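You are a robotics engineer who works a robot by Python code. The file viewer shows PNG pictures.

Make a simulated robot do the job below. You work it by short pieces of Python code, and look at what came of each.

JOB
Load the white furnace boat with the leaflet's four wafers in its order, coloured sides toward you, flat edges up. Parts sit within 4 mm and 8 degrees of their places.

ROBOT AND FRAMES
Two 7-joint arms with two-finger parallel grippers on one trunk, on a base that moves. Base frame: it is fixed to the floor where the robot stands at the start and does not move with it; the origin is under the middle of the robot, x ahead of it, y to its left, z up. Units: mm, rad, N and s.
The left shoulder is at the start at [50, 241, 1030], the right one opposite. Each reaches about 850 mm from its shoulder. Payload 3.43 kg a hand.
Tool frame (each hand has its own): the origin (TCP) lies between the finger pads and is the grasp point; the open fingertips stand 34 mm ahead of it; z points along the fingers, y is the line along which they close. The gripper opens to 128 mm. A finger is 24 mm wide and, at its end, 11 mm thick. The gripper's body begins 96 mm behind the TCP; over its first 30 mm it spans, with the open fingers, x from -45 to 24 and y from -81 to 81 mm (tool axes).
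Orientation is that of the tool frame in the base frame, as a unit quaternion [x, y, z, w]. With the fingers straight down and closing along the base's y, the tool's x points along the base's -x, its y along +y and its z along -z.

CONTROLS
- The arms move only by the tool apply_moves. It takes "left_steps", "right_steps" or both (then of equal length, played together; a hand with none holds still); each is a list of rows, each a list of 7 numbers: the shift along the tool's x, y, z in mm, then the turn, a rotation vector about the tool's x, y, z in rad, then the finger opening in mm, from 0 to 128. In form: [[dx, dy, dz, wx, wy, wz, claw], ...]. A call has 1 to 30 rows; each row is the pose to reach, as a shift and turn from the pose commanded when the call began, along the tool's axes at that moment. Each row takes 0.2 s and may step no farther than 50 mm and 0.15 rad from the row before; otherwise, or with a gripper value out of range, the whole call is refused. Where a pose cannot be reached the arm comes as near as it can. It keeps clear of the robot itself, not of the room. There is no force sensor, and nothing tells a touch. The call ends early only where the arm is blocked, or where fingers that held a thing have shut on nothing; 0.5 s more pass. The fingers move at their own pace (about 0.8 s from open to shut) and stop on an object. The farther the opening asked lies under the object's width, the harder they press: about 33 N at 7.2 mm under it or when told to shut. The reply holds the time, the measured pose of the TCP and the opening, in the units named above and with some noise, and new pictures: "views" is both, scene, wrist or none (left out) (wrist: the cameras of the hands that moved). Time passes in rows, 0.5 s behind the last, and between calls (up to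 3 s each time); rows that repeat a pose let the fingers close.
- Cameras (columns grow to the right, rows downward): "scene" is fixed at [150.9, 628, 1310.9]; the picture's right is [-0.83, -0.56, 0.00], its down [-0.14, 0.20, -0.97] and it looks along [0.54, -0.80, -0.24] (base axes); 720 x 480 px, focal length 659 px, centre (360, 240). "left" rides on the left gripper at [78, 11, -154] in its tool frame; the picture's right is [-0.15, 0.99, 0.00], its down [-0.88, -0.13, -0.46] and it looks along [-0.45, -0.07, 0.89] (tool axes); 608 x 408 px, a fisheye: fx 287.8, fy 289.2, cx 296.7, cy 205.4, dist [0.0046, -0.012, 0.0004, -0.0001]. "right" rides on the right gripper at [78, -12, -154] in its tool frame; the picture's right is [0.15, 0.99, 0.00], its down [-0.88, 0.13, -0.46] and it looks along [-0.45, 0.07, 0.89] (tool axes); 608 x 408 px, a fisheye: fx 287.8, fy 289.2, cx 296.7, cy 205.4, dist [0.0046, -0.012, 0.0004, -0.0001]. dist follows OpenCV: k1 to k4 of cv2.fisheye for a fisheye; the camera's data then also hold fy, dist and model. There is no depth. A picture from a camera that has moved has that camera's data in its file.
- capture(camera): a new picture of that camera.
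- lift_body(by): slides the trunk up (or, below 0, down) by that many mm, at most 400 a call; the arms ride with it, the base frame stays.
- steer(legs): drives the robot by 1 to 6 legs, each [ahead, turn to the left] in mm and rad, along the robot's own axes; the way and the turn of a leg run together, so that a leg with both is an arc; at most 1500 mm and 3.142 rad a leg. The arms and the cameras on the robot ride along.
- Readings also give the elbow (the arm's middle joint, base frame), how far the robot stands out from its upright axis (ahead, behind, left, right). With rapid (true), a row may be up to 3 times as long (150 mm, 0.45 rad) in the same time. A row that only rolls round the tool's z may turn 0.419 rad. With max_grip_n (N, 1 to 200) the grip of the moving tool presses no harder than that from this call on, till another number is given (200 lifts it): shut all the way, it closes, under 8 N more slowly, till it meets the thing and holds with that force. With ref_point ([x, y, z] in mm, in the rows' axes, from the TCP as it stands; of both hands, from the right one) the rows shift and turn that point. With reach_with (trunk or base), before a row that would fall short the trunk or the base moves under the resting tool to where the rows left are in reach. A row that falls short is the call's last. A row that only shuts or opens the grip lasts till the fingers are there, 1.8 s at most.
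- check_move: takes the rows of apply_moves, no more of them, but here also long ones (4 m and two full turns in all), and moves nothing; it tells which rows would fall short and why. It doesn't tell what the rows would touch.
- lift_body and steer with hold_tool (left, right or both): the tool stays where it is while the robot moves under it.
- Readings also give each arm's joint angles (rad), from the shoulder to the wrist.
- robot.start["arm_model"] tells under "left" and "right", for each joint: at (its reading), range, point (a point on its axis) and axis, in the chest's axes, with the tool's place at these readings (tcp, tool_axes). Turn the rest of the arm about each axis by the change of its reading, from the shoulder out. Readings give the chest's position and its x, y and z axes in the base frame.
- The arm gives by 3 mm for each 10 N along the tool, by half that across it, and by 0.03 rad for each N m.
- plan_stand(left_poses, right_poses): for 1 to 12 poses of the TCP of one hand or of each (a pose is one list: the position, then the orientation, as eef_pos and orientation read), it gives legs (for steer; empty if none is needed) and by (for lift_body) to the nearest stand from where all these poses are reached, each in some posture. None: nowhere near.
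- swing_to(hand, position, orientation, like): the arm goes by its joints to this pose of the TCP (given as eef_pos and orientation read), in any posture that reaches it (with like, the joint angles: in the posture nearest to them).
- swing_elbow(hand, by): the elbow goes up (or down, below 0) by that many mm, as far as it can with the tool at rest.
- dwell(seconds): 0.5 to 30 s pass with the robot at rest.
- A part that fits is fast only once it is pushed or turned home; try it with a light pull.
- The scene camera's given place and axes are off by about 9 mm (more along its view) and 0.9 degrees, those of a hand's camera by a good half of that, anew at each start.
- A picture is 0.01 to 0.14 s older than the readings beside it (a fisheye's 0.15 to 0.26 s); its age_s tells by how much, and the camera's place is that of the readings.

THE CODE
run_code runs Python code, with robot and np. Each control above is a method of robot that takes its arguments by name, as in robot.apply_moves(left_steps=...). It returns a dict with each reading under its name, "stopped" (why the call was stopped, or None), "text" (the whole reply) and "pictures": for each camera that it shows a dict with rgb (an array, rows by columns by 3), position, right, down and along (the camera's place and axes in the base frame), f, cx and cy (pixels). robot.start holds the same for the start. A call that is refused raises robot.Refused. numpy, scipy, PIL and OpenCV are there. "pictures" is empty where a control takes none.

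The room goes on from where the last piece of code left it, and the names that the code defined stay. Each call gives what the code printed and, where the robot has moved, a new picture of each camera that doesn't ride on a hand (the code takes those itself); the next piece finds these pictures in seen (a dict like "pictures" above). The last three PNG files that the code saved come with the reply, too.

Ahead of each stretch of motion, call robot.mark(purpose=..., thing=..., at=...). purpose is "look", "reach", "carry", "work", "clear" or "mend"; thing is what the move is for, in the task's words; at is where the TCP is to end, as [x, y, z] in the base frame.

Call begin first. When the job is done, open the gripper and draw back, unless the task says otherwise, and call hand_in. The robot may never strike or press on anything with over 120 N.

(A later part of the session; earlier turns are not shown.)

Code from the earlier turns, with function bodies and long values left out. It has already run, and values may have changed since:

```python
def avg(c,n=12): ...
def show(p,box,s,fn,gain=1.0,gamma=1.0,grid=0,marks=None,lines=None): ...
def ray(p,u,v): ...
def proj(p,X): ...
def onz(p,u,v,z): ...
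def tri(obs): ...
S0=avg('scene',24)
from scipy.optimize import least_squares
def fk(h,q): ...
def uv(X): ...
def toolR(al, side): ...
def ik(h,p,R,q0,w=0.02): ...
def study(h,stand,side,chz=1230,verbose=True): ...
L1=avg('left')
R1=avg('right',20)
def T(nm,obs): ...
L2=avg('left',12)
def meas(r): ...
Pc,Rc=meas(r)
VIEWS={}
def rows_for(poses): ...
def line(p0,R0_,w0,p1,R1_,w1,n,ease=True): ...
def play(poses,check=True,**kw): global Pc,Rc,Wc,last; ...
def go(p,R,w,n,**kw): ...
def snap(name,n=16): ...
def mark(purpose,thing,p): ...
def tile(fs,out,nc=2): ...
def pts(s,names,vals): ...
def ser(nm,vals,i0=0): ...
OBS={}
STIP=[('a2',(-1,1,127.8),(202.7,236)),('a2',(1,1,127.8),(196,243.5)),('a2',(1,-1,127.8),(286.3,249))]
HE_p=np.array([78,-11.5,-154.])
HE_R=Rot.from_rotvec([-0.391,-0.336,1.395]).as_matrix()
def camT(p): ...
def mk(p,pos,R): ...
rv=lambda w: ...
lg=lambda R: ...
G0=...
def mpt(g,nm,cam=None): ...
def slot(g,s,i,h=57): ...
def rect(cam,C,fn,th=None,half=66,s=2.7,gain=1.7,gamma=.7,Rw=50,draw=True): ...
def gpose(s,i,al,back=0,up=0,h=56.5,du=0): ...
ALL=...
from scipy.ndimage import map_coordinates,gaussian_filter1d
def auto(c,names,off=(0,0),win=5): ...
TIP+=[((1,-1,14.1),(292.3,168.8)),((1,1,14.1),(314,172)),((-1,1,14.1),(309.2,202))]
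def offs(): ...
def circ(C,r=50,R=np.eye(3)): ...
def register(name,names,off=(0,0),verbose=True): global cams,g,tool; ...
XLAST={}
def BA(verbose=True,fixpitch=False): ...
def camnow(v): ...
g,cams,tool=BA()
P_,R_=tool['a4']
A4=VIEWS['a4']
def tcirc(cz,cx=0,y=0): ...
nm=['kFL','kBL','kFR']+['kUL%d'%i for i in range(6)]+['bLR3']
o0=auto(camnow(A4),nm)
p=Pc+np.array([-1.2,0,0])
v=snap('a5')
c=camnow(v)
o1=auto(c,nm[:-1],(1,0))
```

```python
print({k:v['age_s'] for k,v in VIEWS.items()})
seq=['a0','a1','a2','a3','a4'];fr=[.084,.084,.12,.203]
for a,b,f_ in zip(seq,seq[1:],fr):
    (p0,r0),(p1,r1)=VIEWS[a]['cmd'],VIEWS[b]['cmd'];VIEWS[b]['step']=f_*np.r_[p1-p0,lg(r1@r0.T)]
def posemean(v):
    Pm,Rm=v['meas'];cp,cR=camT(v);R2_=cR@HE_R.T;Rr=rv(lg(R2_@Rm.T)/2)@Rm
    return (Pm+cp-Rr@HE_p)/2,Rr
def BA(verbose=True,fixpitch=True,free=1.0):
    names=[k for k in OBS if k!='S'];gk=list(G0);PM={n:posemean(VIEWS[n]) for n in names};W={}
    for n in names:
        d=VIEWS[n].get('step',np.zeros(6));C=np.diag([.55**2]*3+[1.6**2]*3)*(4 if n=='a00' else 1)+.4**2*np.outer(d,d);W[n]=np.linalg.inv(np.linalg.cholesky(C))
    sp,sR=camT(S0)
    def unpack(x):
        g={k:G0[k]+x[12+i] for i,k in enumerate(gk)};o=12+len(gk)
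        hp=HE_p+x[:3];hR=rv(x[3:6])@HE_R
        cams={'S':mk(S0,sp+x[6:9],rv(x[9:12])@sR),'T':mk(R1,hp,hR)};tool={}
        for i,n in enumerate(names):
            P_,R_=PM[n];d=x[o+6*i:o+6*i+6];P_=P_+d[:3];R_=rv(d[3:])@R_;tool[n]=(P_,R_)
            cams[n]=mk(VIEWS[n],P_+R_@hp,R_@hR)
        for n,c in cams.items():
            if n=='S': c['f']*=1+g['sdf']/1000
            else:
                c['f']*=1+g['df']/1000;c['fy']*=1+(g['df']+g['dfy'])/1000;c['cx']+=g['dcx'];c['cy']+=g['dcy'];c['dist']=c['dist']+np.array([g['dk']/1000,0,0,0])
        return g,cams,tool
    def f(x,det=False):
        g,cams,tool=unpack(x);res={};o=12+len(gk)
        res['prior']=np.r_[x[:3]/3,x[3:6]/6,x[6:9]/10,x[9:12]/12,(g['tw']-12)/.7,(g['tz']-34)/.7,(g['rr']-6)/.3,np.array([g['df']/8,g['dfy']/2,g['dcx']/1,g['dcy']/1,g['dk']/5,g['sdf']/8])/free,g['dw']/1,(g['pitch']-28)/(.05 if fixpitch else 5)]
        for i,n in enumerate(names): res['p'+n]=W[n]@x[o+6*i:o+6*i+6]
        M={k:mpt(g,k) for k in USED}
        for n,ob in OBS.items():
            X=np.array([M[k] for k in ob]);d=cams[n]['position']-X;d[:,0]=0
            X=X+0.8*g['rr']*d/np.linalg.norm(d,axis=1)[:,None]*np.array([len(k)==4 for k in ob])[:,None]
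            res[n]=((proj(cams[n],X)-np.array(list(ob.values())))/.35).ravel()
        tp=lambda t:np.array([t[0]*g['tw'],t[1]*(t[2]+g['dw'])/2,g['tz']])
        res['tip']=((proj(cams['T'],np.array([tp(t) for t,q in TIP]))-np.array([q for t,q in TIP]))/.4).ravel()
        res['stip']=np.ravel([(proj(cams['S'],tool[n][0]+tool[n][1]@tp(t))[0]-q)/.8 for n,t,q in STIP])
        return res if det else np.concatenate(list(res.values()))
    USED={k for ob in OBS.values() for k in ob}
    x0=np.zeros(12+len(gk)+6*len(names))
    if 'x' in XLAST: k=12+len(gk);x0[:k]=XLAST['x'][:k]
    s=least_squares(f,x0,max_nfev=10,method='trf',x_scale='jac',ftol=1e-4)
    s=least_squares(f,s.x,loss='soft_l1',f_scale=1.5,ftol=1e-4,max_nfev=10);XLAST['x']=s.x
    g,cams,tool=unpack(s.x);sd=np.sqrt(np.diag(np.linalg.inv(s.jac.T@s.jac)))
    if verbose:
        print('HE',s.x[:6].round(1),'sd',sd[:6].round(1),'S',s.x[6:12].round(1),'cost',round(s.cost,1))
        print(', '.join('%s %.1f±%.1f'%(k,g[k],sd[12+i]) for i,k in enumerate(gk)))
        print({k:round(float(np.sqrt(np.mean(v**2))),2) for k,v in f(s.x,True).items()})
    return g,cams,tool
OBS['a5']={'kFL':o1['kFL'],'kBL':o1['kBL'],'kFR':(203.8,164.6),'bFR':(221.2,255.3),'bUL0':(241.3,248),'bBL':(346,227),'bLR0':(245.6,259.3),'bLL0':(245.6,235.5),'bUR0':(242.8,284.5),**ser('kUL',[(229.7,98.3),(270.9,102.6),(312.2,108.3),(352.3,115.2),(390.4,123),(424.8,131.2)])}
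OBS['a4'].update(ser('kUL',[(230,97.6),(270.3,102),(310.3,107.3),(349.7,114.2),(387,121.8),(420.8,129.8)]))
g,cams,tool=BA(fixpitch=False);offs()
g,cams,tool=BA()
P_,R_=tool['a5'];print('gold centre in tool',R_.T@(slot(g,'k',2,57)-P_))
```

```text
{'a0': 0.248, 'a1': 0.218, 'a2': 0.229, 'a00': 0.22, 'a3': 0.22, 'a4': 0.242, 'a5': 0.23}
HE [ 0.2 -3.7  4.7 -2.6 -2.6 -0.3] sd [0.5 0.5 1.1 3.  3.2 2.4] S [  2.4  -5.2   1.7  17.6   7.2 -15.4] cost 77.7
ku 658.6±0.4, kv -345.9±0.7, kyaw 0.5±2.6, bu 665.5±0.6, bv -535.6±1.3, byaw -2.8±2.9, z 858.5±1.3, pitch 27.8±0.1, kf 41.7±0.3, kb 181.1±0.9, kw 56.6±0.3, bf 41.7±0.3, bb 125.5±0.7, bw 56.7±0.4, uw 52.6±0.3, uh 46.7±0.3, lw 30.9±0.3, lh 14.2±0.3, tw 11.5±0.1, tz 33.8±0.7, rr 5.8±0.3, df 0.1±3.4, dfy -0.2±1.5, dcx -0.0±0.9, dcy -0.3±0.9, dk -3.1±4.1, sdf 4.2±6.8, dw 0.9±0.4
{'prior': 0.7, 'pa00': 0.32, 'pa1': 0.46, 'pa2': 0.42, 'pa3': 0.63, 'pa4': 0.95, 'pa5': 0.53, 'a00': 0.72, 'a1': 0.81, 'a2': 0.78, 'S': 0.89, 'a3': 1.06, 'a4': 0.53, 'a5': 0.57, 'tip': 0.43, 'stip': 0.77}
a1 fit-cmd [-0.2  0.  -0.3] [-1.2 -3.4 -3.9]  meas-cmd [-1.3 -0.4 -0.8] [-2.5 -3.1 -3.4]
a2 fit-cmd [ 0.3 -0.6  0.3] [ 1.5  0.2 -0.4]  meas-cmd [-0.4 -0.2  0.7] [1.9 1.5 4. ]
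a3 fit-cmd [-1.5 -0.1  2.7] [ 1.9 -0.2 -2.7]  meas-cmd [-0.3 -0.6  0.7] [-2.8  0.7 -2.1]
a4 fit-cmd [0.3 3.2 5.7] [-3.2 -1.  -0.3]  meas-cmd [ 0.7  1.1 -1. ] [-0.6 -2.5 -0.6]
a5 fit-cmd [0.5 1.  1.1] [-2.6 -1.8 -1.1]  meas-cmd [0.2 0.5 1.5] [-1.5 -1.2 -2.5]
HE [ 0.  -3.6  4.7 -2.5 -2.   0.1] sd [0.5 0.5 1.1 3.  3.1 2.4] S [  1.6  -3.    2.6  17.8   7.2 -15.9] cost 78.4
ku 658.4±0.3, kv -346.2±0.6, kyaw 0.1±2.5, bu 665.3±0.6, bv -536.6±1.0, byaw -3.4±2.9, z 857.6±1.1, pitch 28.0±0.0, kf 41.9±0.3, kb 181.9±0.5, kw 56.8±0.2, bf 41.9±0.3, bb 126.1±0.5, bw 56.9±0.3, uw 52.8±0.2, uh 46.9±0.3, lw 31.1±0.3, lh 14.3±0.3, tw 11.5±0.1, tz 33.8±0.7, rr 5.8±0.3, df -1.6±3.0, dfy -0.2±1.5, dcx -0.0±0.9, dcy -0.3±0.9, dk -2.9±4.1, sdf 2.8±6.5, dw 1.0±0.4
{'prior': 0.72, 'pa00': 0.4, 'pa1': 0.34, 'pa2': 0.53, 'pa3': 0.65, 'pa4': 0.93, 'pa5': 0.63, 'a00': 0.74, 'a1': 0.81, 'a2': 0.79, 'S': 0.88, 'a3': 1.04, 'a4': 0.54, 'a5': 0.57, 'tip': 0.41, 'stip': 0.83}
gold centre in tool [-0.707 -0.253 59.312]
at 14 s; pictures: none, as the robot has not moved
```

```python
from scipy.interpolate import PchipInterpolator
def sm(t): t=np.clip(t,0,1);return t*t*(3-2*t)
def wpose(C,al,ct,corr=(0,0,0)):
    R=rv(corr)@toolR(np.radians(al),1);return np.array(C)-R@ct,R
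def carry(al0,al1,ct,C1,hover=22,top=100,n=16,corr1=(0,0,0),uwin=(.3,.7)):
    C0=Pc+Rc@ct;corr0=lg(Rc@toolR(np.radians(al0),1).T);C1=np.array(C1);pts=[]
    for z in np.linspace(0,50,26)[:-1]: pts.append([*(C0+[0,0,z]),0])
    for t in np.linspace(0,1,101):
        s=(1-np.cos(np.pi*t))/2
        pts.append([C0[0]+(C1[0]-C0[0])*sm((s-uwin[0])/(uwin[1]-uwin[0])),C0[1]+(C1[1]-C0[1])*s,C0[2]+(C1[2]-C0[2])*s+50+(top-50)*np.sin(np.pi*t),sm(t)])
    for z in np.linspace(50,hover,15)[1:]: pts.append([*(C1+[0,0,z]),1])
    pts=np.array(pts);L=np.r_[0,np.cumsum(np.linalg.norm(np.diff(pts[:,:3],axis=0),axis=1))];out=[]
    for i in range(1,n+1):
        t=i/n;s=.5*sm(t)+.5*(10*t**3-15*t**4+6*t**5);q=[np.interp(s*L[-1],L,pts[:,k]) for k in range(4)]
        out.append((*wpose(q[:3],al0+(al1-al0)*q[3],ct,corr0+(np.array(corr1)-corr0)*q[3]),0))
    return out
ct=np.array([-0.7,0,59.3]);al1=22-41
path=carry(22,al1,ct,slot(g,'b',3),corr1=(0,1,-1))
print(np.array([p+R@ct for p,R,w in path]).round())
mark('carry','gold wafer',wpose(slot(g,'b',3),al1,ct)[0])
play(path);v=snap('b1');c=camnow(v)
BN=[k for k in ALL if k[0]=='b']
show(v,(120,50,420,290),5,'r1.png',gain=1.3,gamma=1,grid=10,lines=[proj(cams['T'],tcirc(59.3))],marks=proj(c,np.array([mpt(g,k,c['position']) for k in BN])))
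show(v['scene'],(220,220,370,360),8,'s.png',gain=1.6,gamma=.8,grid=10)
```

```text
[[ 714. -347.  916.]
 [ 714. -347.  923.]
 [ 714. -347.  936.]
 [ 714. -347.  955.]
 [ 714. -352.  979.]
 [ 714. -373.  998.]
 [ 714. -402. 1009.]
 [ 725. -433. 1014.]
 [ 744. -461. 1013.]
 [ 749. -491. 1007.]
 [ 749. -517.  995.]
 [ 749. -534.  978.]
 [ 749. -537.  959.]
 [ 749. -537.  946.]
 [ 749. -537.  939.]
 [ 749. -537.  937.]]
stop None P [ 749.6 -556.5  993.8] dP [ 0.3 -0.9  0.9] dR(mrad) [-0.7 -2.5  1. ] w 0.3 elb [ 452. -601. 1246.] q [1.983, 1.157, -2.142, 1.173, -1.016, 1.478, -1.642] chest 1199.1
at 17 s; pictures: scene, r1.png, s.png
```

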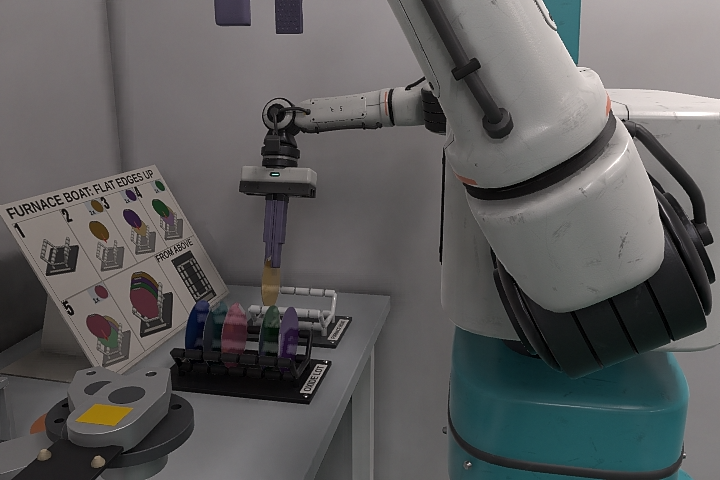

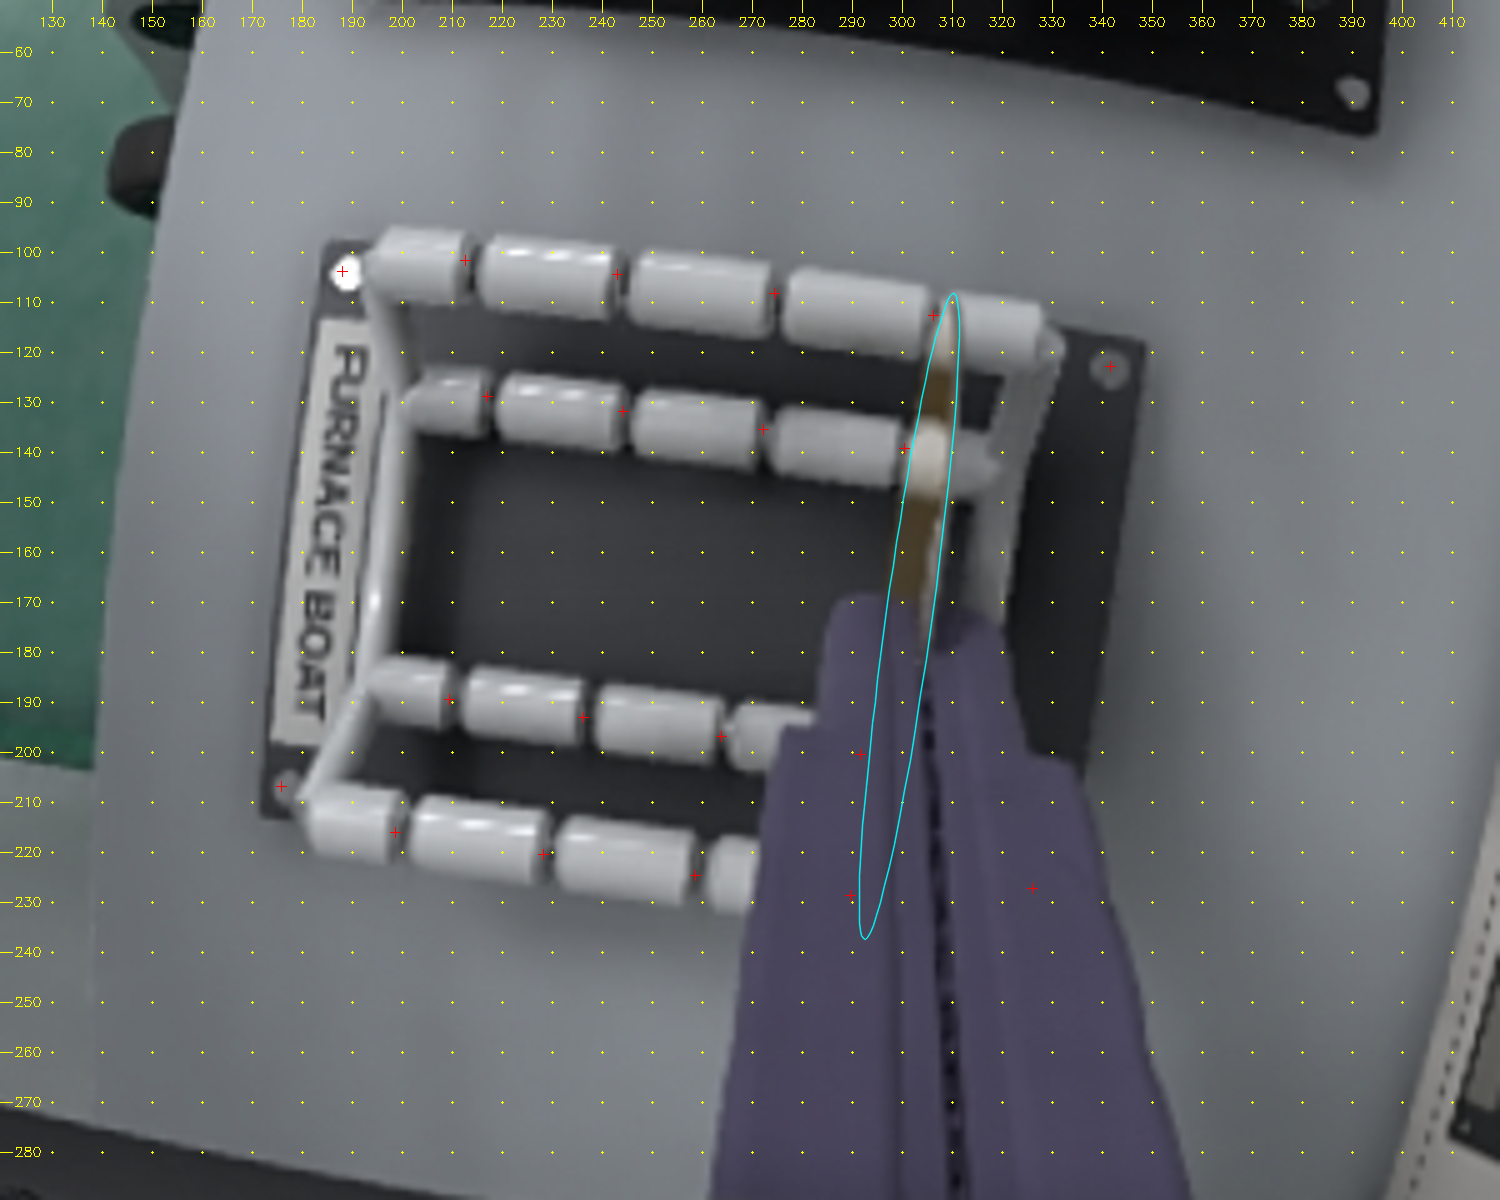

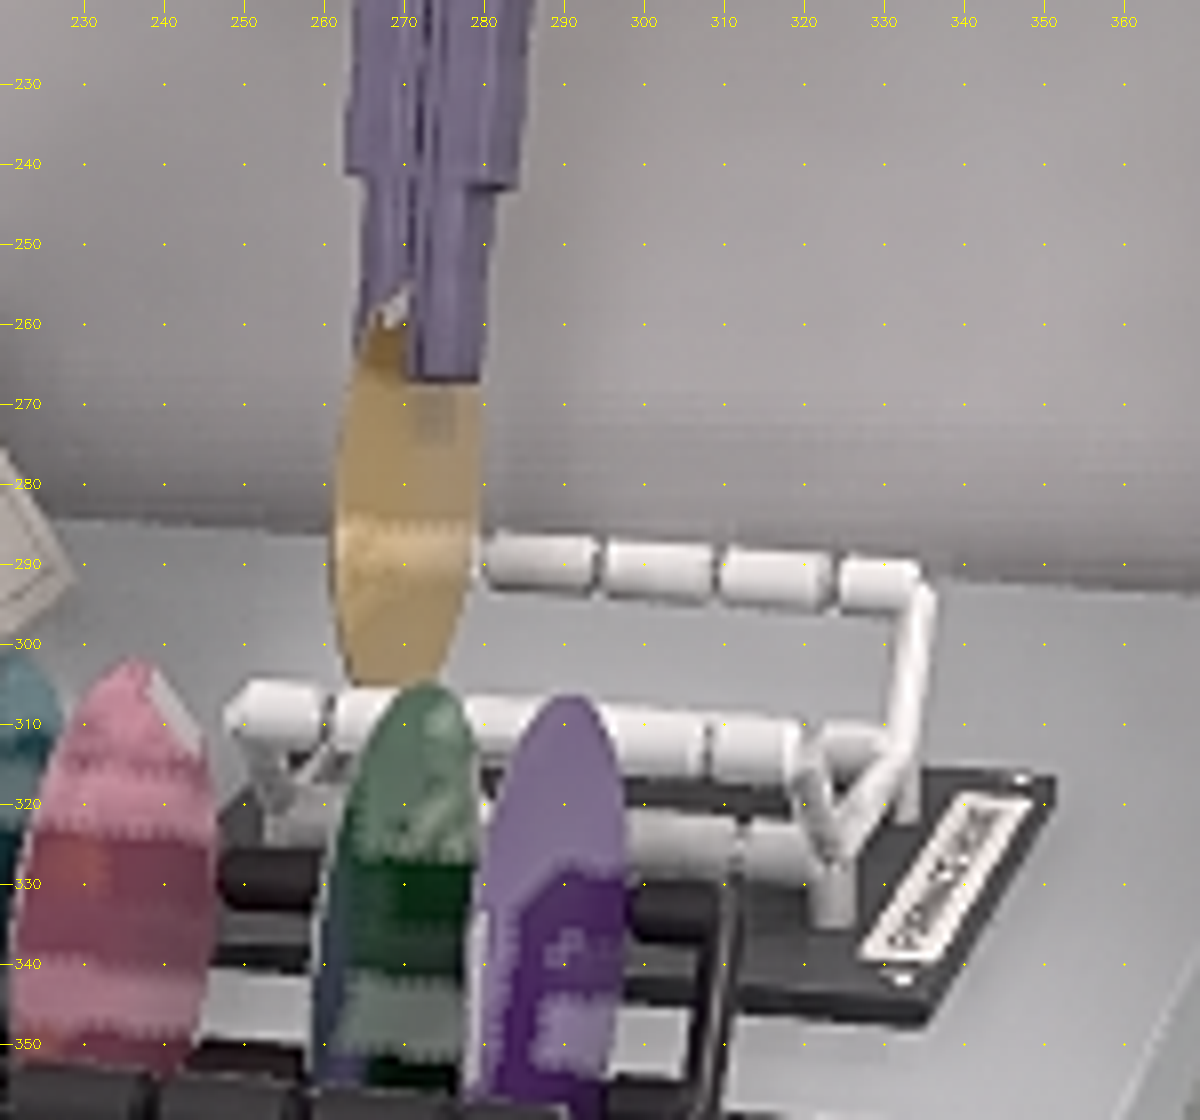

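```python
_auto=auto
def auto(c,names,off=(0,0),win=5):
    out=_auto(c,names,off,win);gray=c['rgb'].mean(2)
    for nm in names:
        if len(nm)==3: continue
        X=mpt(g,nm,c['position']);o=np.array(out[nm])-proj(c,X)[0]
        ax=np.array([1.,0,0]);lat=np.cross(ax,X-c['position']);lat/=np.linalg.norm(lat)
        ts=np.r_[-11:-4.9:1,5:11.1:1];ls=np.arange(-10,10.01,.1)
        m=proj(c,(X+ts[:,None,None]*ax+ls[None,:,None]*lat).reshape(-1,3))+o
        pr=map_coordinates(gray,[m[:,1],m[:,0]],order=1).reshape(len(ts),len(ls)).mean(0)
        d=gaussian_filter1d(pr,4,order=1);sh=np.arange(-25,26);sc=[d[100+s-58]-d[100+s+58] for s in sh]
        out[nm]=tuple(proj(c,X+lat*sh[np.argmax(sc)]*.1)[0]+o)
    return out
OBS['S']['bUL3']=(260.6,308.3)
register('b1',['bFL','bBL','kBR']+['b'+a+str(i) for a in('UL','LL','LR','UR') for i in range(3)],(1,0))
P_,R_=tool['b1'];B1=VIEWS['b1']
def hseat(g):
    h=(g['uw']**2+g['uh']**2-g['lw']**2-g['lh']**2)/(2*(g['uh']-g['lh']));return h,np.hypot(g['uw'],h-g['uh'])
Pk,Rk=tool['a5'];ct=Rk.T@(slot(g,'k',2,57)-Pk);print('ct',ct,hseat(g))
print('wafer - slot',P_+R_@(ct*[1,0,1])-slot(g,'b',3),'normal',R_[:,1]*1000)
show(B1,(265,95,335,185),14,'r1.png',gain=1.3,gamma=1,grid=5,lines=[proj(cams['T'],tcirc(ct[2],ct[0]))],marks=proj(cams['b1'],np.array([mpt(g,k) for k in BN])))
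cs=dict(cams['S']);cs['rgb']=B1['scene']['rgb']
show(cs,(240,245,300,325),14,'s.png',gain=1.6,gamma=.8,lines=[proj(cs,tcirc(ct[2],ct[0])@R_.T+P_)],marks=proj(cs,np.array([mpt(g,k) for k in BN])))
```

```text
HE [-0.2 -3.5  3.4 -1.5 -1.4 -0.1] sd [0.5 0.4 1.  3.  3.2 2.2] S [  0.4  -2.6   4.3  19.7   7.9 -14.7] cost 119.9
ku 658.3±0.3, kv -345.2±0.5, kyaw 0.8±2.2, bu 665.1±0.4, bv -535.7±0.5, byaw -3.3±2.2, z 857.1±0.8, pitch 28.0±0.0, kf 42.0±0.2, kb 182.0±0.5, kw 56.8±0.2, bf 41.9±0.3, bb 126.0±0.4, bw 57.0±0.3, uw 52.1±0.2, uh 46.6±0.3, lw 30.4±0.2, lh 14.1±0.3, tw 11.5±0.1, tz 33.8±0.7, rr 6.0±0.3, df 1.4±3.1, dfy -3.0±1.7, dcx -0.2±0.9, dcy 0.5±0.9, dk -4.6±4.2, sdf 3.2±6.4, dw 1.2±0.4
{'prior': 0.76, 'pa00': 0.27, 'pa1': 0.82, 'pa2': 0.78, 'pa3': 0.77, 'pa4': 0.89, 'pa5': 1.03, 'pb1': 2.29, 'a00': 0.68, 'a1': 0.87, 'a2': 0.91, 'S': 0.88, 'a3': 1.15, 'a4': 0.6, 'a5': 0.61, 'b1': 1.56, 'tip': 0.44, 'stip': 0.96}
res {'bFL': (-0.2, -0.3), 'bBL': (0.3, -0.1), 'kBR': (0.3, 0.3), 'bUL0': (-0.1, 1.3), 'bUL1': (-0.4, 1.3), 'bUL2': (-0.3, 1.3), 'bLL0': (-0.3, 1.4), 'bLL1': (0.1, -0.4), 'bLL2': (0.2, -0.3), 'bLR0': (0.1, -0.5), 'bLR1': (0.2, -0.4), 'bLR2': (-0.1, -0.4), 'bUR0': (0.1, -0.2), 'bUR1': (0.3, -0.1), 'bUR2': (-0.0, -0.2)}
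fit-cmd [ 0.1 -0.2  3.7] [-2.2 -0.7  0.9]
ct [ 0.101 -0.259 58.924] (np.float64(57.873524912474586), np.float64(53.29872923601601))
wafer - slot [ 0.305 -0.618 26.768] normal [1000.      -0.117   -0.282]
at 17 s; pictures: r1.png, s.png
```

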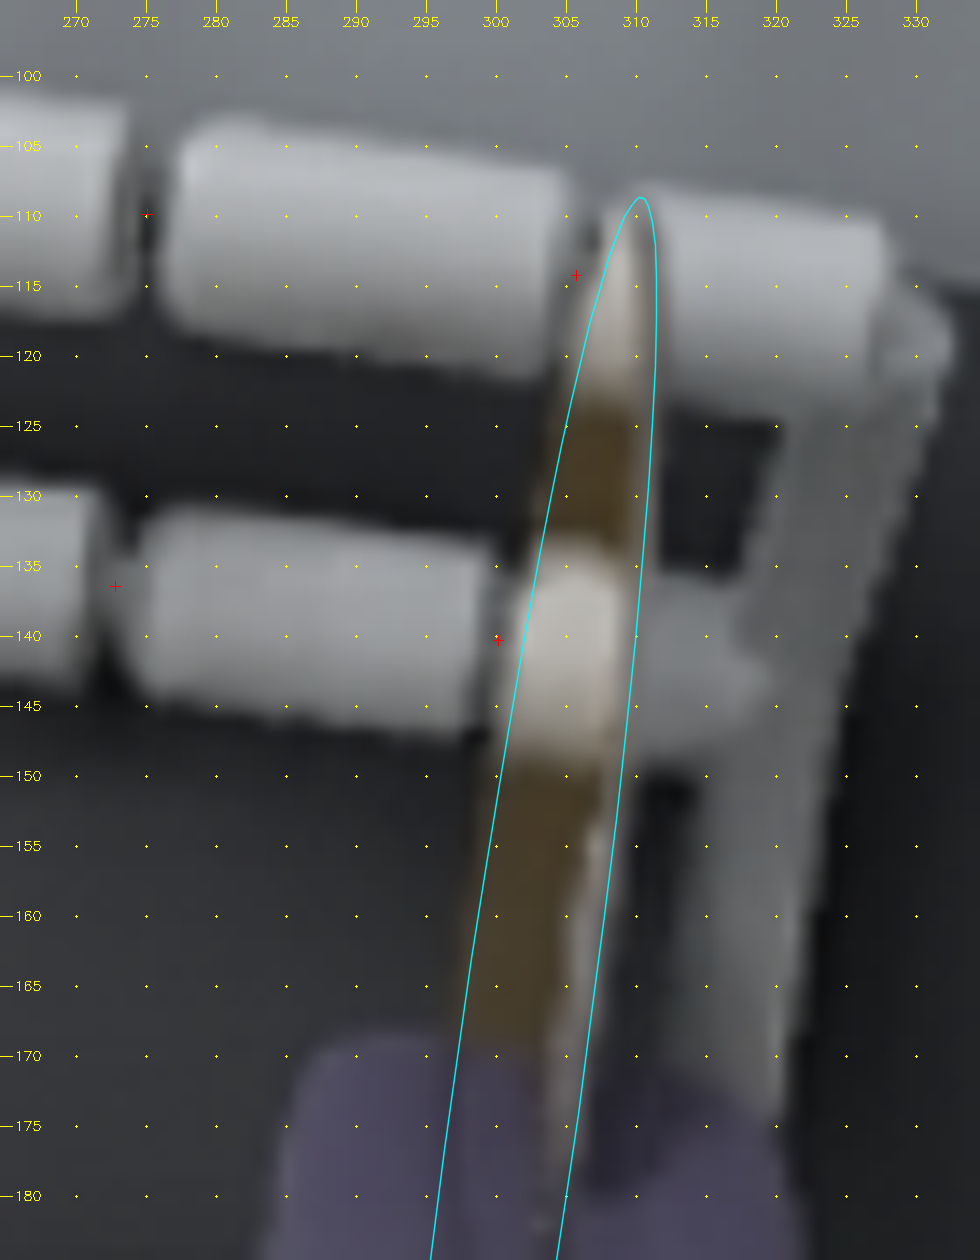

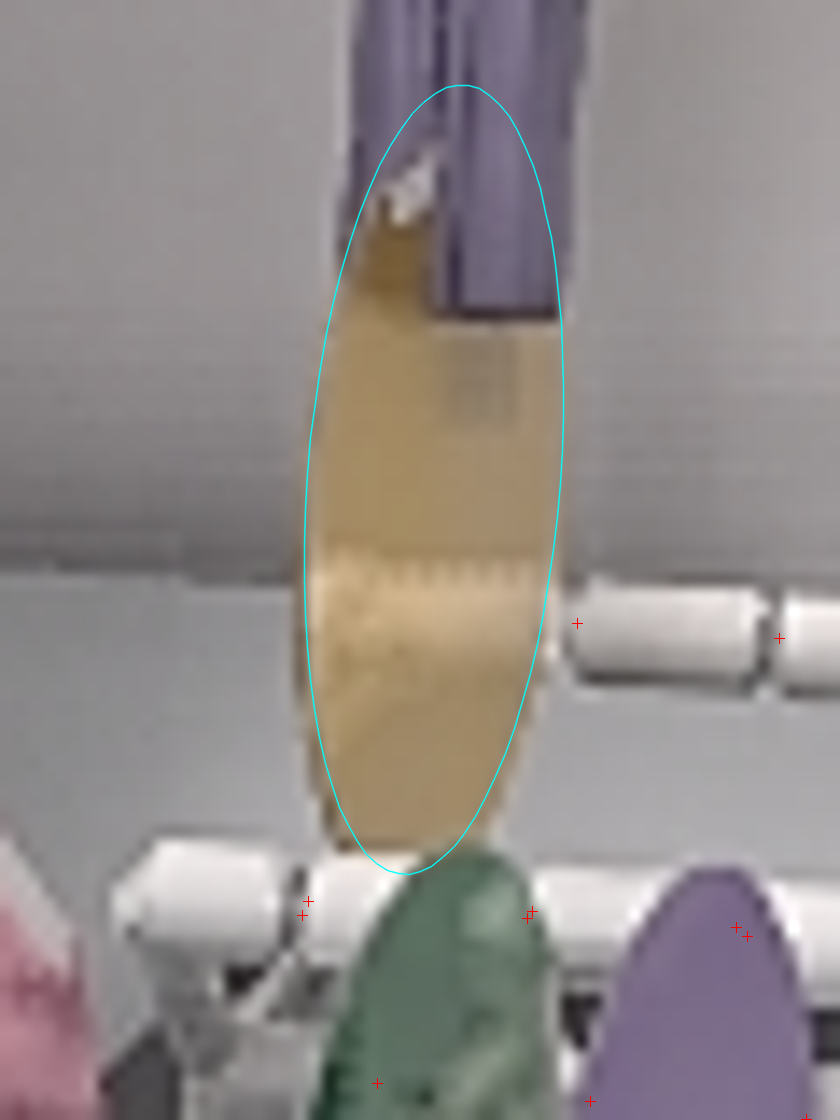

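```python
def auto(c,names,off=(0,0),win=5):
    out=_auto(c,names,off,win);gray=c['rgb'].mean(2);global WID;WID={}
    for nm in names:
        if len(nm)==3: continue
        X=mpt(g,nm,c['position']);o=np.array(out[nm])-proj(c,X)[0];X=mpt(g,nm)
        ax=np.array([1.,0,0]);lat=np.cross(ax,X-c['position']);lat/=np.linalg.norm(lat)
        ts=np.r_[-11:-4.9:1,5:11.1:1];ls=np.arange(-12,12.01,.1)
        m=proj(c,(X+ts[:,None,None]*ax+ls[None,:,None]*lat).reshape(-1,3))+o
        pr=map_coordinates(gray,[m[:,1],m[:,0]],order=1).reshape(len(ts),len(ls)).mean(0)
        d=gaussian_filter1d(pr,4,order=1);a=(ls>-9.5)&(ls<-4);b=(ls>4)&(ls<9.5);l0=ls[a][np.argmax(d[a])];l1=ls[b][np.argmin(d[b])];WID[nm]=round(l1-l0,1)
        out[nm]=tuple(np.array(out[nm])+proj(c,X+lat*(l0+l1)/2)[0]-proj(c,X)[0])
    return out
B1['step']=np.array([0,0,-10,0,0,0.])
register('b1',['bFL','bBL','kBR']+['b'+a+str(i) for a in('UL','LL','LR','UR') for i in range(3)],(1,0));print(list(map(float,WID.values())))
P_,R_=tool['b1']
Pk,Rk=tool['a5'];ct=Rk.T@(slot(g,'k',2,57)-Pk);print('ct',ct,hseat(g))
print('wafer - slot (pic)',P_+R_@(ct*[1,0,1])-slot(g,'b',3),'normal',R_[:,1]*1000)
P_,R_=posemean(B1);print('wafer - slot (reading)',P_+R_@(ct*[1,0,1])-slot(g,'b',3),'normal',R_[:,1]*1000)
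print('cmd',Pc+Rc@(ct*[1,0,1])-slot(g,'b',3))
cs=dict(cams['S']);cs['rgb']=B1['scene']['rgb']
rect(cs,P_+R_@(ct*[1,0,1]),'s.png',0,s=6)
```

```text
HE [-0.1 -3.5  4.3 -2.1 -2.  -0.1] sd [0.5 0.4 1.  3.  3.  2.1] S [  1.8  -3.2   3.7  18.7   8.3 -15.6] cost 90.2
ku 658.4±0.3, kv -345.8±0.5, kyaw 0.6±2.2, bu 665.2±0.4, bv -536.3±0.5, byaw -3.6±2.2, z 857.7±0.8, pitch 28.0±0.0, kf 42.0±0.2, kb 182.0±0.5, kw 56.8±0.2, bf 41.9±0.3, bb 126.1±0.4, bw 57.1±0.3, uw 52.4±0.2, uh 46.6±0.3, lw 30.5±0.2, lh 14.1±0.3, tw 11.5±0.1, tz 33.8±0.7, rr 5.9±0.3, df -0.5±2.9, dfy -1.2±1.5, dcx -0.1±0.9, dcy 0.0±0.8, dk -3.6±4.0, sdf 3.1±6.4, dw 1.1±0.4
{'prior': 0.71, 'pa00': 0.32, 'pa1': 0.53, 'pa2': 0.63, 'pa3': 0.67, 'pa4': 0.89, 'pa5': 0.66, 'pb1': 0.52, 'a00': 0.69, 'a1': 0.85, 'a2': 0.86, 'S': 0.9, 'a3': 1.12, 'a4': 0.56, 'a5': 0.58, 'b1': 0.61, 'tip': 0.41, 'stip': 0.91}
res {'bFL': (-0.2, -0.3), 'bBL': (0.4, -0.3), 'kBR': (0.4, 0.2), 'bUL0': (0.1, 0.2), 'bUL1': (-0.3, 0.3), 'bUL2': (-0.2, 0.2), 'bLL0': (-0.3, 0.1), 'bLL1': (0.0, 0.2), 'bLL2': (0.1, 0.2), 'bLR0': (-0.1, -0.1), 'bLR1': (0.1, -0.0), 'bLR2': (-0.1, -0.1), 'bUR0': (0.0, -0.2), 'bUR1': (0.3, -0.1), 'bUR2': (-0.0, -0.2)}
fit-cmd [ 0.1 -0.2  4.9] [-1.9 -1.2  1.1]
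[13.7, 13.8, 13.9, 13.7, 13.7, 13.8, 13.8, 13.8, 13.7, 13.3, 13.4, 13.5]
ct [-0.417 -0.239 59.195] (np.float64(58.205947457300695), np.float64(53.64664923858005))
wafer - slot (pic) [ 0.262 -0.324 27.039] normal [1000.       0.139    0.151]
wafer - slot (reading) [ 0.449 -0.281 22.772] normal [1000.      -0.23     0.744]
cmd [ 0.081 -0.047 22.156]
at 17 s; pictures: s.png
```

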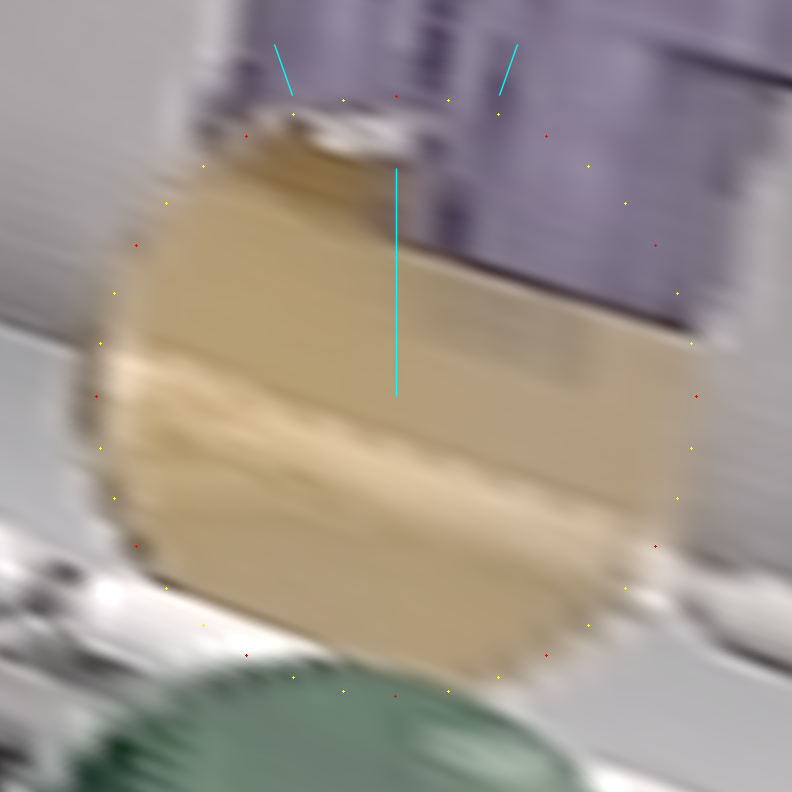

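```python
def lower(d,fr=(.2,.55,.82,.96,1.0)):
    d=np.array(d,float);return play([(Pc+d*[min(1,2*f_),min(1,2*f_),f_],Rc,0) for f_ in fr])
lower([-0.3,0.3,-22.4]);v=snap('b2');v['step']=np.array([0,0,-4,0,0,0.])
def pose1(name,names,off=(0,0)):
    v=VIEWS[name];c=camnow(v)
    o=auto(c,names,off);d=np.median([np.array(o[k])-proj(c,mpt(g,k,c['position']))[0] for k in o],0);o=auto(c,names,d,win=3);v['obs']=o
    P0,R0_=posemean(v);T_=cams['T'];hR=np.c_[T_['right'],T_['down'],T_['along']];st=v.get('step',np.zeros(6))
    Wm=np.linalg.inv(np.linalg.cholesky(np.diag([.6**2]*3+[1.8**2]*3)+.16*np.outer(st,st)))
    X=np.array([mpt(g,k,c['position']) for k in o]);q=np.array(list(o.values()))
    def cam(x): R_=rv(x[3:])@R0_;return mk(c,P0+x[:3]+R_@T_['position'],R_@hR)
    s=least_squares(lambda x:np.r_[Wm@x,((proj(cam(x),X)-q)/.35).ravel()],np.zeros(6),loss='soft_l1',f_scale=1.5)
    v['cam']=cam(s.x);v['tool']=(P0+s.x[:3],rv(s.x[3:])@R0_);e=q-proj(v['cam'],X)
    print('rms px',np.sqrt((e**2).mean()).round(2),'bad',{k:e[i].round(1).tolist() for i,k in enumerate(o) if np.abs(e[i]).max()>.9},'fit-cmd',(v['tool'][0]-v['cmd'][0]).round(1),lg(v['tool'][1]@v['cmd'][1].T).round(1))
    return v['tool']
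def report(name,s,i):
    v=VIEWS[name]
    for nm,(P_,R_) in (('pic',v['tool']),('reading',posemean(v)),('cmd',v['cmd'])): print('wafer-slot',nm,(P_+R_@(ct*[1,0,1])-slot(g,s,i)).round(2),'normal',(R_[1:,1]*1000).round(1))
pose1('b2',['bFL','bBL']+['b'+a+str(i) for a in('UL','LL') for i in range(3)]+['bLR0','bLR1','bUR0','bUR1']);report('b2','b',3)
show(v,(150,70,390,270),6,'r1.png',gain=1.3,gamma=1,grid=10)
```

```text
stop None P [ 748.4 -556.7  972.9] dP [-0.6 -1.5  2.4] dR(mrad) [-1.7 -8.   0.1] w 0.3 elb [ 452. -603. 1235.] q [1.934, 1.166, -2.14, 1.183, -1.016, 1.426, -1.658] chest 1199.2
rms px 0.24 bad {} fit-cmd [ 0.1 -0.9  3. ] [-2.4 -7.5 -1.9]
wafer-slot pic [ 0.31 -0.76  2.72] normal [-2.8  6.6]
wafer-slot reading [ 0.01 -0.63  1.16] normal [-0.8  6.6]
wafer-slot cmd [-0.22  0.25 -0.24] normal [-1. -1.]
at 19 s; pictures: scene, r1.png
```

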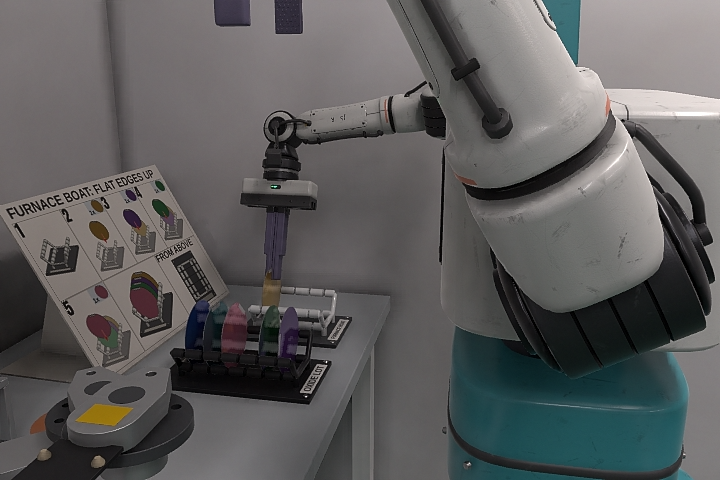

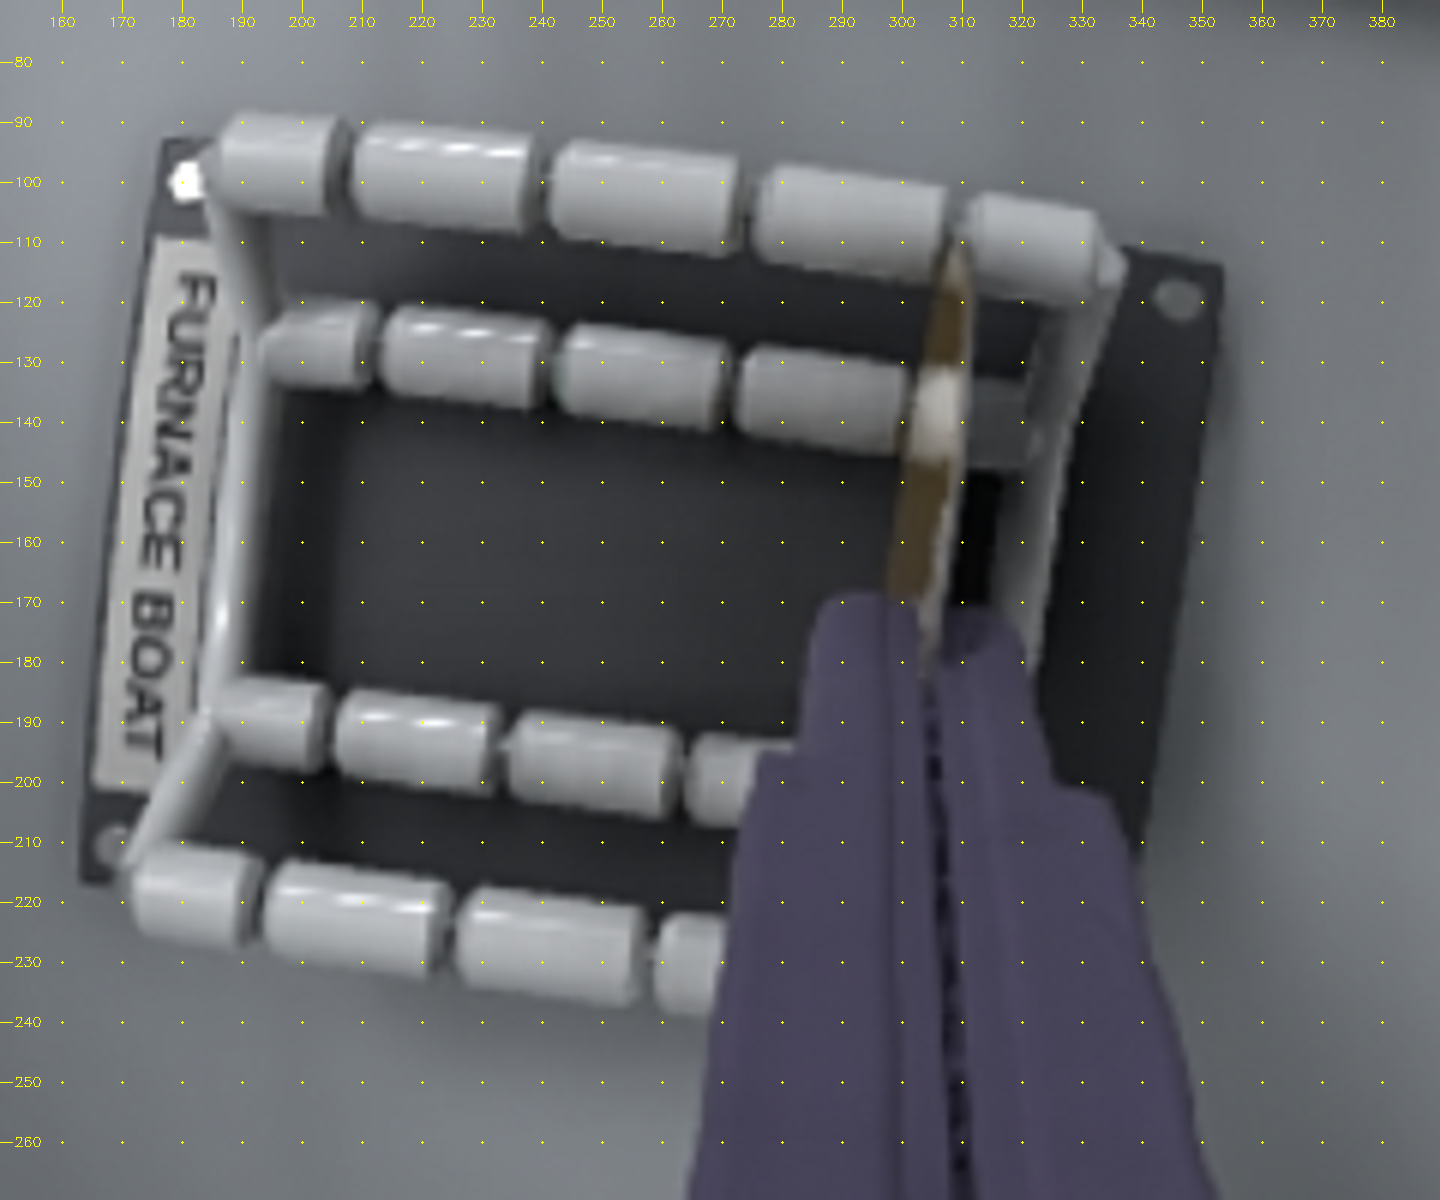

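```python
def toT(p): return mk(p,*camT(p))
l1,l2=toT(L1),toT(L2)
print('link hole',tri([(l1,318,258),(l2,312,205)]),'top link hole',tri([(l1,368,203),(l2,345,157)]),'orange',tri([(l1,271,262),(l2,276,220),(cams['a1'],481,166)]),'yellow',tri([(l2,384,149),(cams['a00'],517,274),(cams['S'],104,414)]))
print('plate',onz(cams['a1'],505,67,855),onz(cams['a1'],526,138,855),'disc',onz(l2,298,188,930),onz(l2,337,150,1040))
mark('clear','gold wafer',Pc+[0,0,55])
play([(Pc,Rc,14)]+[(Pc+[0,0,z],Rc,14) for z in (8,28,47,55)]);v=snap('b3');v['step']=np.array([0,0,-10,0,0,0.])
pose1('b3',['bFL','bBL']+['b'+a+str(i) for a in('UL','LL') for i in range(3)]+['bLR0','bLR1','bUR0','bUR1'])
show(v,(170,70,390,250),6,'r1.png',gain=1.3,gamma=1,grid=10,lines=[proj(v['cam'],circ(slot(g,'b',3)))])
cs=dict(cams['S']);cs['rgb']=v['scene']['rgb']
rect(cs,slot(g,'b',3),'s.png',0,s=6)
```

```text
link hole (array([ 742.898,  -20.112, 1025.224]), [np.float64(1.3280538459854825), np.float64(1.3280538459854823)]) top link hole (array([ 636.512,   43.945, 1077.097]), [np.float64(0.799867485600534), np.float64(0.7998674856005499)]) orange (array([ 827.614, -113.428,  914.757]), [np.float64(1.8412627317936376), np.float64(1.4468987614505326), np.float64(1.0369750654377317)]) yellow (array([ 644.892,  121.598, 1057.341]), [np.float64(9.504630059315339), np.float64(3.639314767013536), np.float64(6.981681874113888)])
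plate [727.984  19.728 855.   ] [874.556  19.419 855.   ] disc [744.869 -49.028 930.   ] [ 634.674   34.931 1040.   ]
stop None P [ 748.3 -556.4 1024.7] dP [-0.7 -1.1 -0.8] dR(mrad) [-3.1  1.  -0.1] w 13.8 elb [ 449. -601. 1252.] q [2.023, 1.157, -2.096, 1.161, -1.038, 1.56, -1.616] chest 1199.1
rms px 0.34 bad {'bUL0': [-0.2, 1.1]} fit-cmd [-0.4 -1.4 -2.7] [-5.7  0.5 -1.1]
at 21 s; pictures: scene, r1.png, s.png
```

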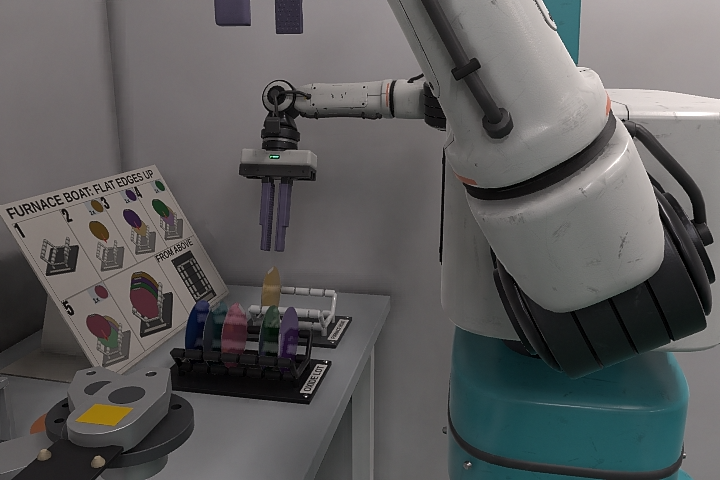

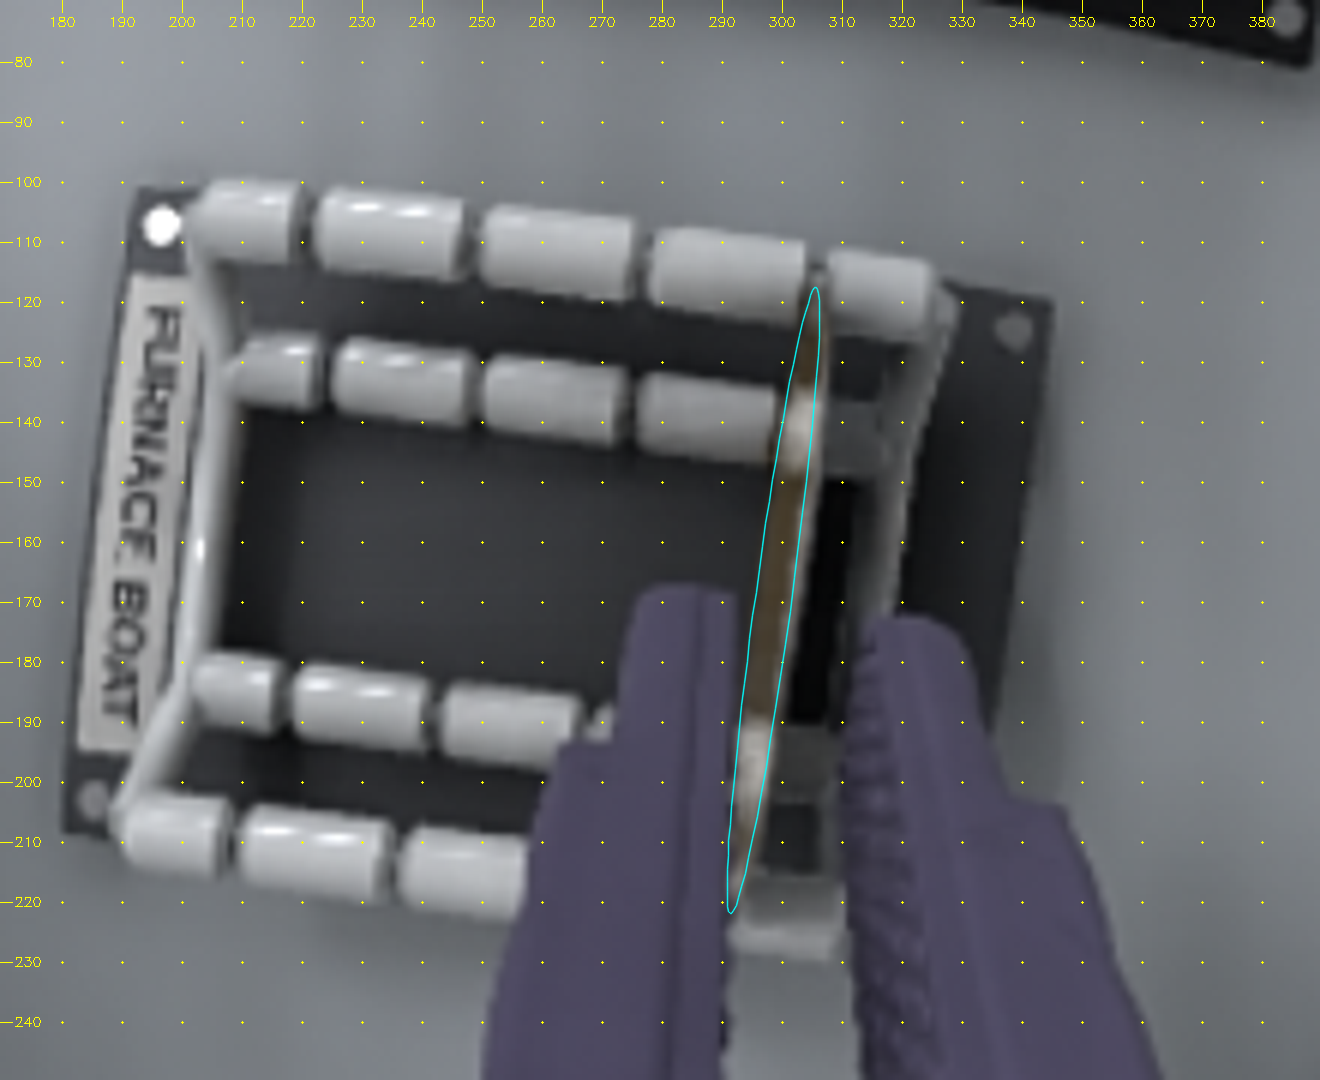

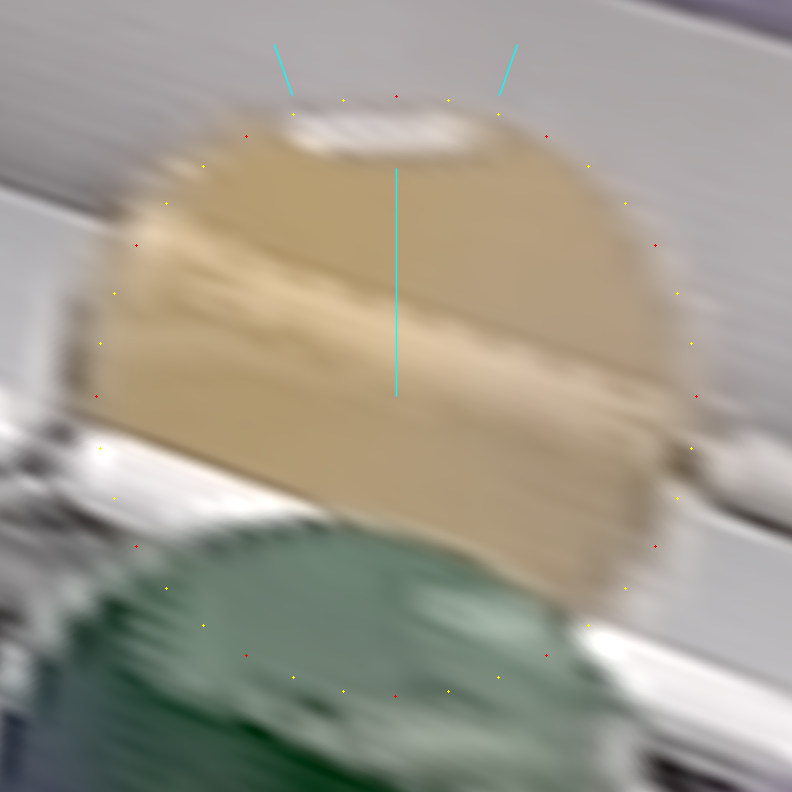

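```python
C59=np.array([0,0,59.])
def arc(al0,al1,C1,rise=32,n=13,w=14,corr1=(0,0,0)):
    C0=Pc+Rc@C59;corr0=lg(Rc@toolR(np.radians(al0),1).T);C1=np.array(C1);out=[]
    for i in range(1,n+1):
        t=i/n;t=.5*t+.5*np.sin(t*np.pi/2)**1.5;s=(1-np.cos(np.pi*t))/2
        C=C0+(C1-C0)*s+[0,0,rise*np.sin(np.pi*t)];a=sm(i/n)*.6+.4*np.sin(i/n*np.pi/2)
        out.append((*wpose(C,al0+(al1-al0)*a,C59,corr0+(np.array(corr1)-corr0)*a),w))
    return out
def tipclear(path,present):
    m=1e9
    for p,R,w in path:
        for x in(-12,0,12):
            for z in (34,20,0):
                q=p+R@[x,0,z]
                for s in present: m=min(m,np.linalg.norm((q-slot(g,s,0))[1:])-50)
    st=max(np.linalg.norm(lg(a[1]@b[1].T)) for a,b in zip(path,path[1:]));sp=max(np.linalg.norm(a[0]-b[0]) for a,b in zip(path,path[1:]))
    print('tip clearance %.1f, max step %.0f mrad %.0f mm'%(m,st,sp));return m
path=arc(-19,54,slot(g,'k',0)+[0,0,55],n=14,corr1=(0,1.5,1))
assert tipclear(path,'kb')>10
mark('reach','purple wafer',wpose(slot(g,'k',0),54,C59)[0])
if play(path):
    v=snap('p1');v['step']=np.array([0,0,-10,0,0,0.]);c=camnow(v);ct=C59
    pose1('p1',['kFL','kBL']+['kUL%d'%i for i in range(6)]);report('p1','k',0)
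    show(v,(200,10,500,250),5,'r1.png',gain=1.5,gamma=.8,grid=10,lines=[proj(v['cam'],circ(slot(g,'k',0)))],marks=list(v['obs'].values()))
```

```text
tip clearance 15.9, max step 125 mrad 35 mm
stop None P [ 658.6 -298.1 1005.3] dP [ 0.2 -0.   1. ] dR(mrad) [ 1.8 -4.1 -0.3] w 13.8 elb [ 605. -346. 1321.] q [2.012, 0.124, -2.236, 1.817, -1.33, 1.855, -0.122] chest 1198.9
rms px 0.48 bad {'kBL': [1.3, 0.9]} fit-cmd [-0.7  0.9  2.2] [ 3.3 -0.3 -1.4]
wafer-slot pic [-0.72  1.   57.05] normal [-0.4 -1.2]
wafer-slot reading [-0.63  0.61 55.87] normal [-0.5  1.7]
wafer-slot cmd [ 0.  0. 55.] normal [ 1.  -1.5]
at 24 s; pictures: scene, r1.png
```

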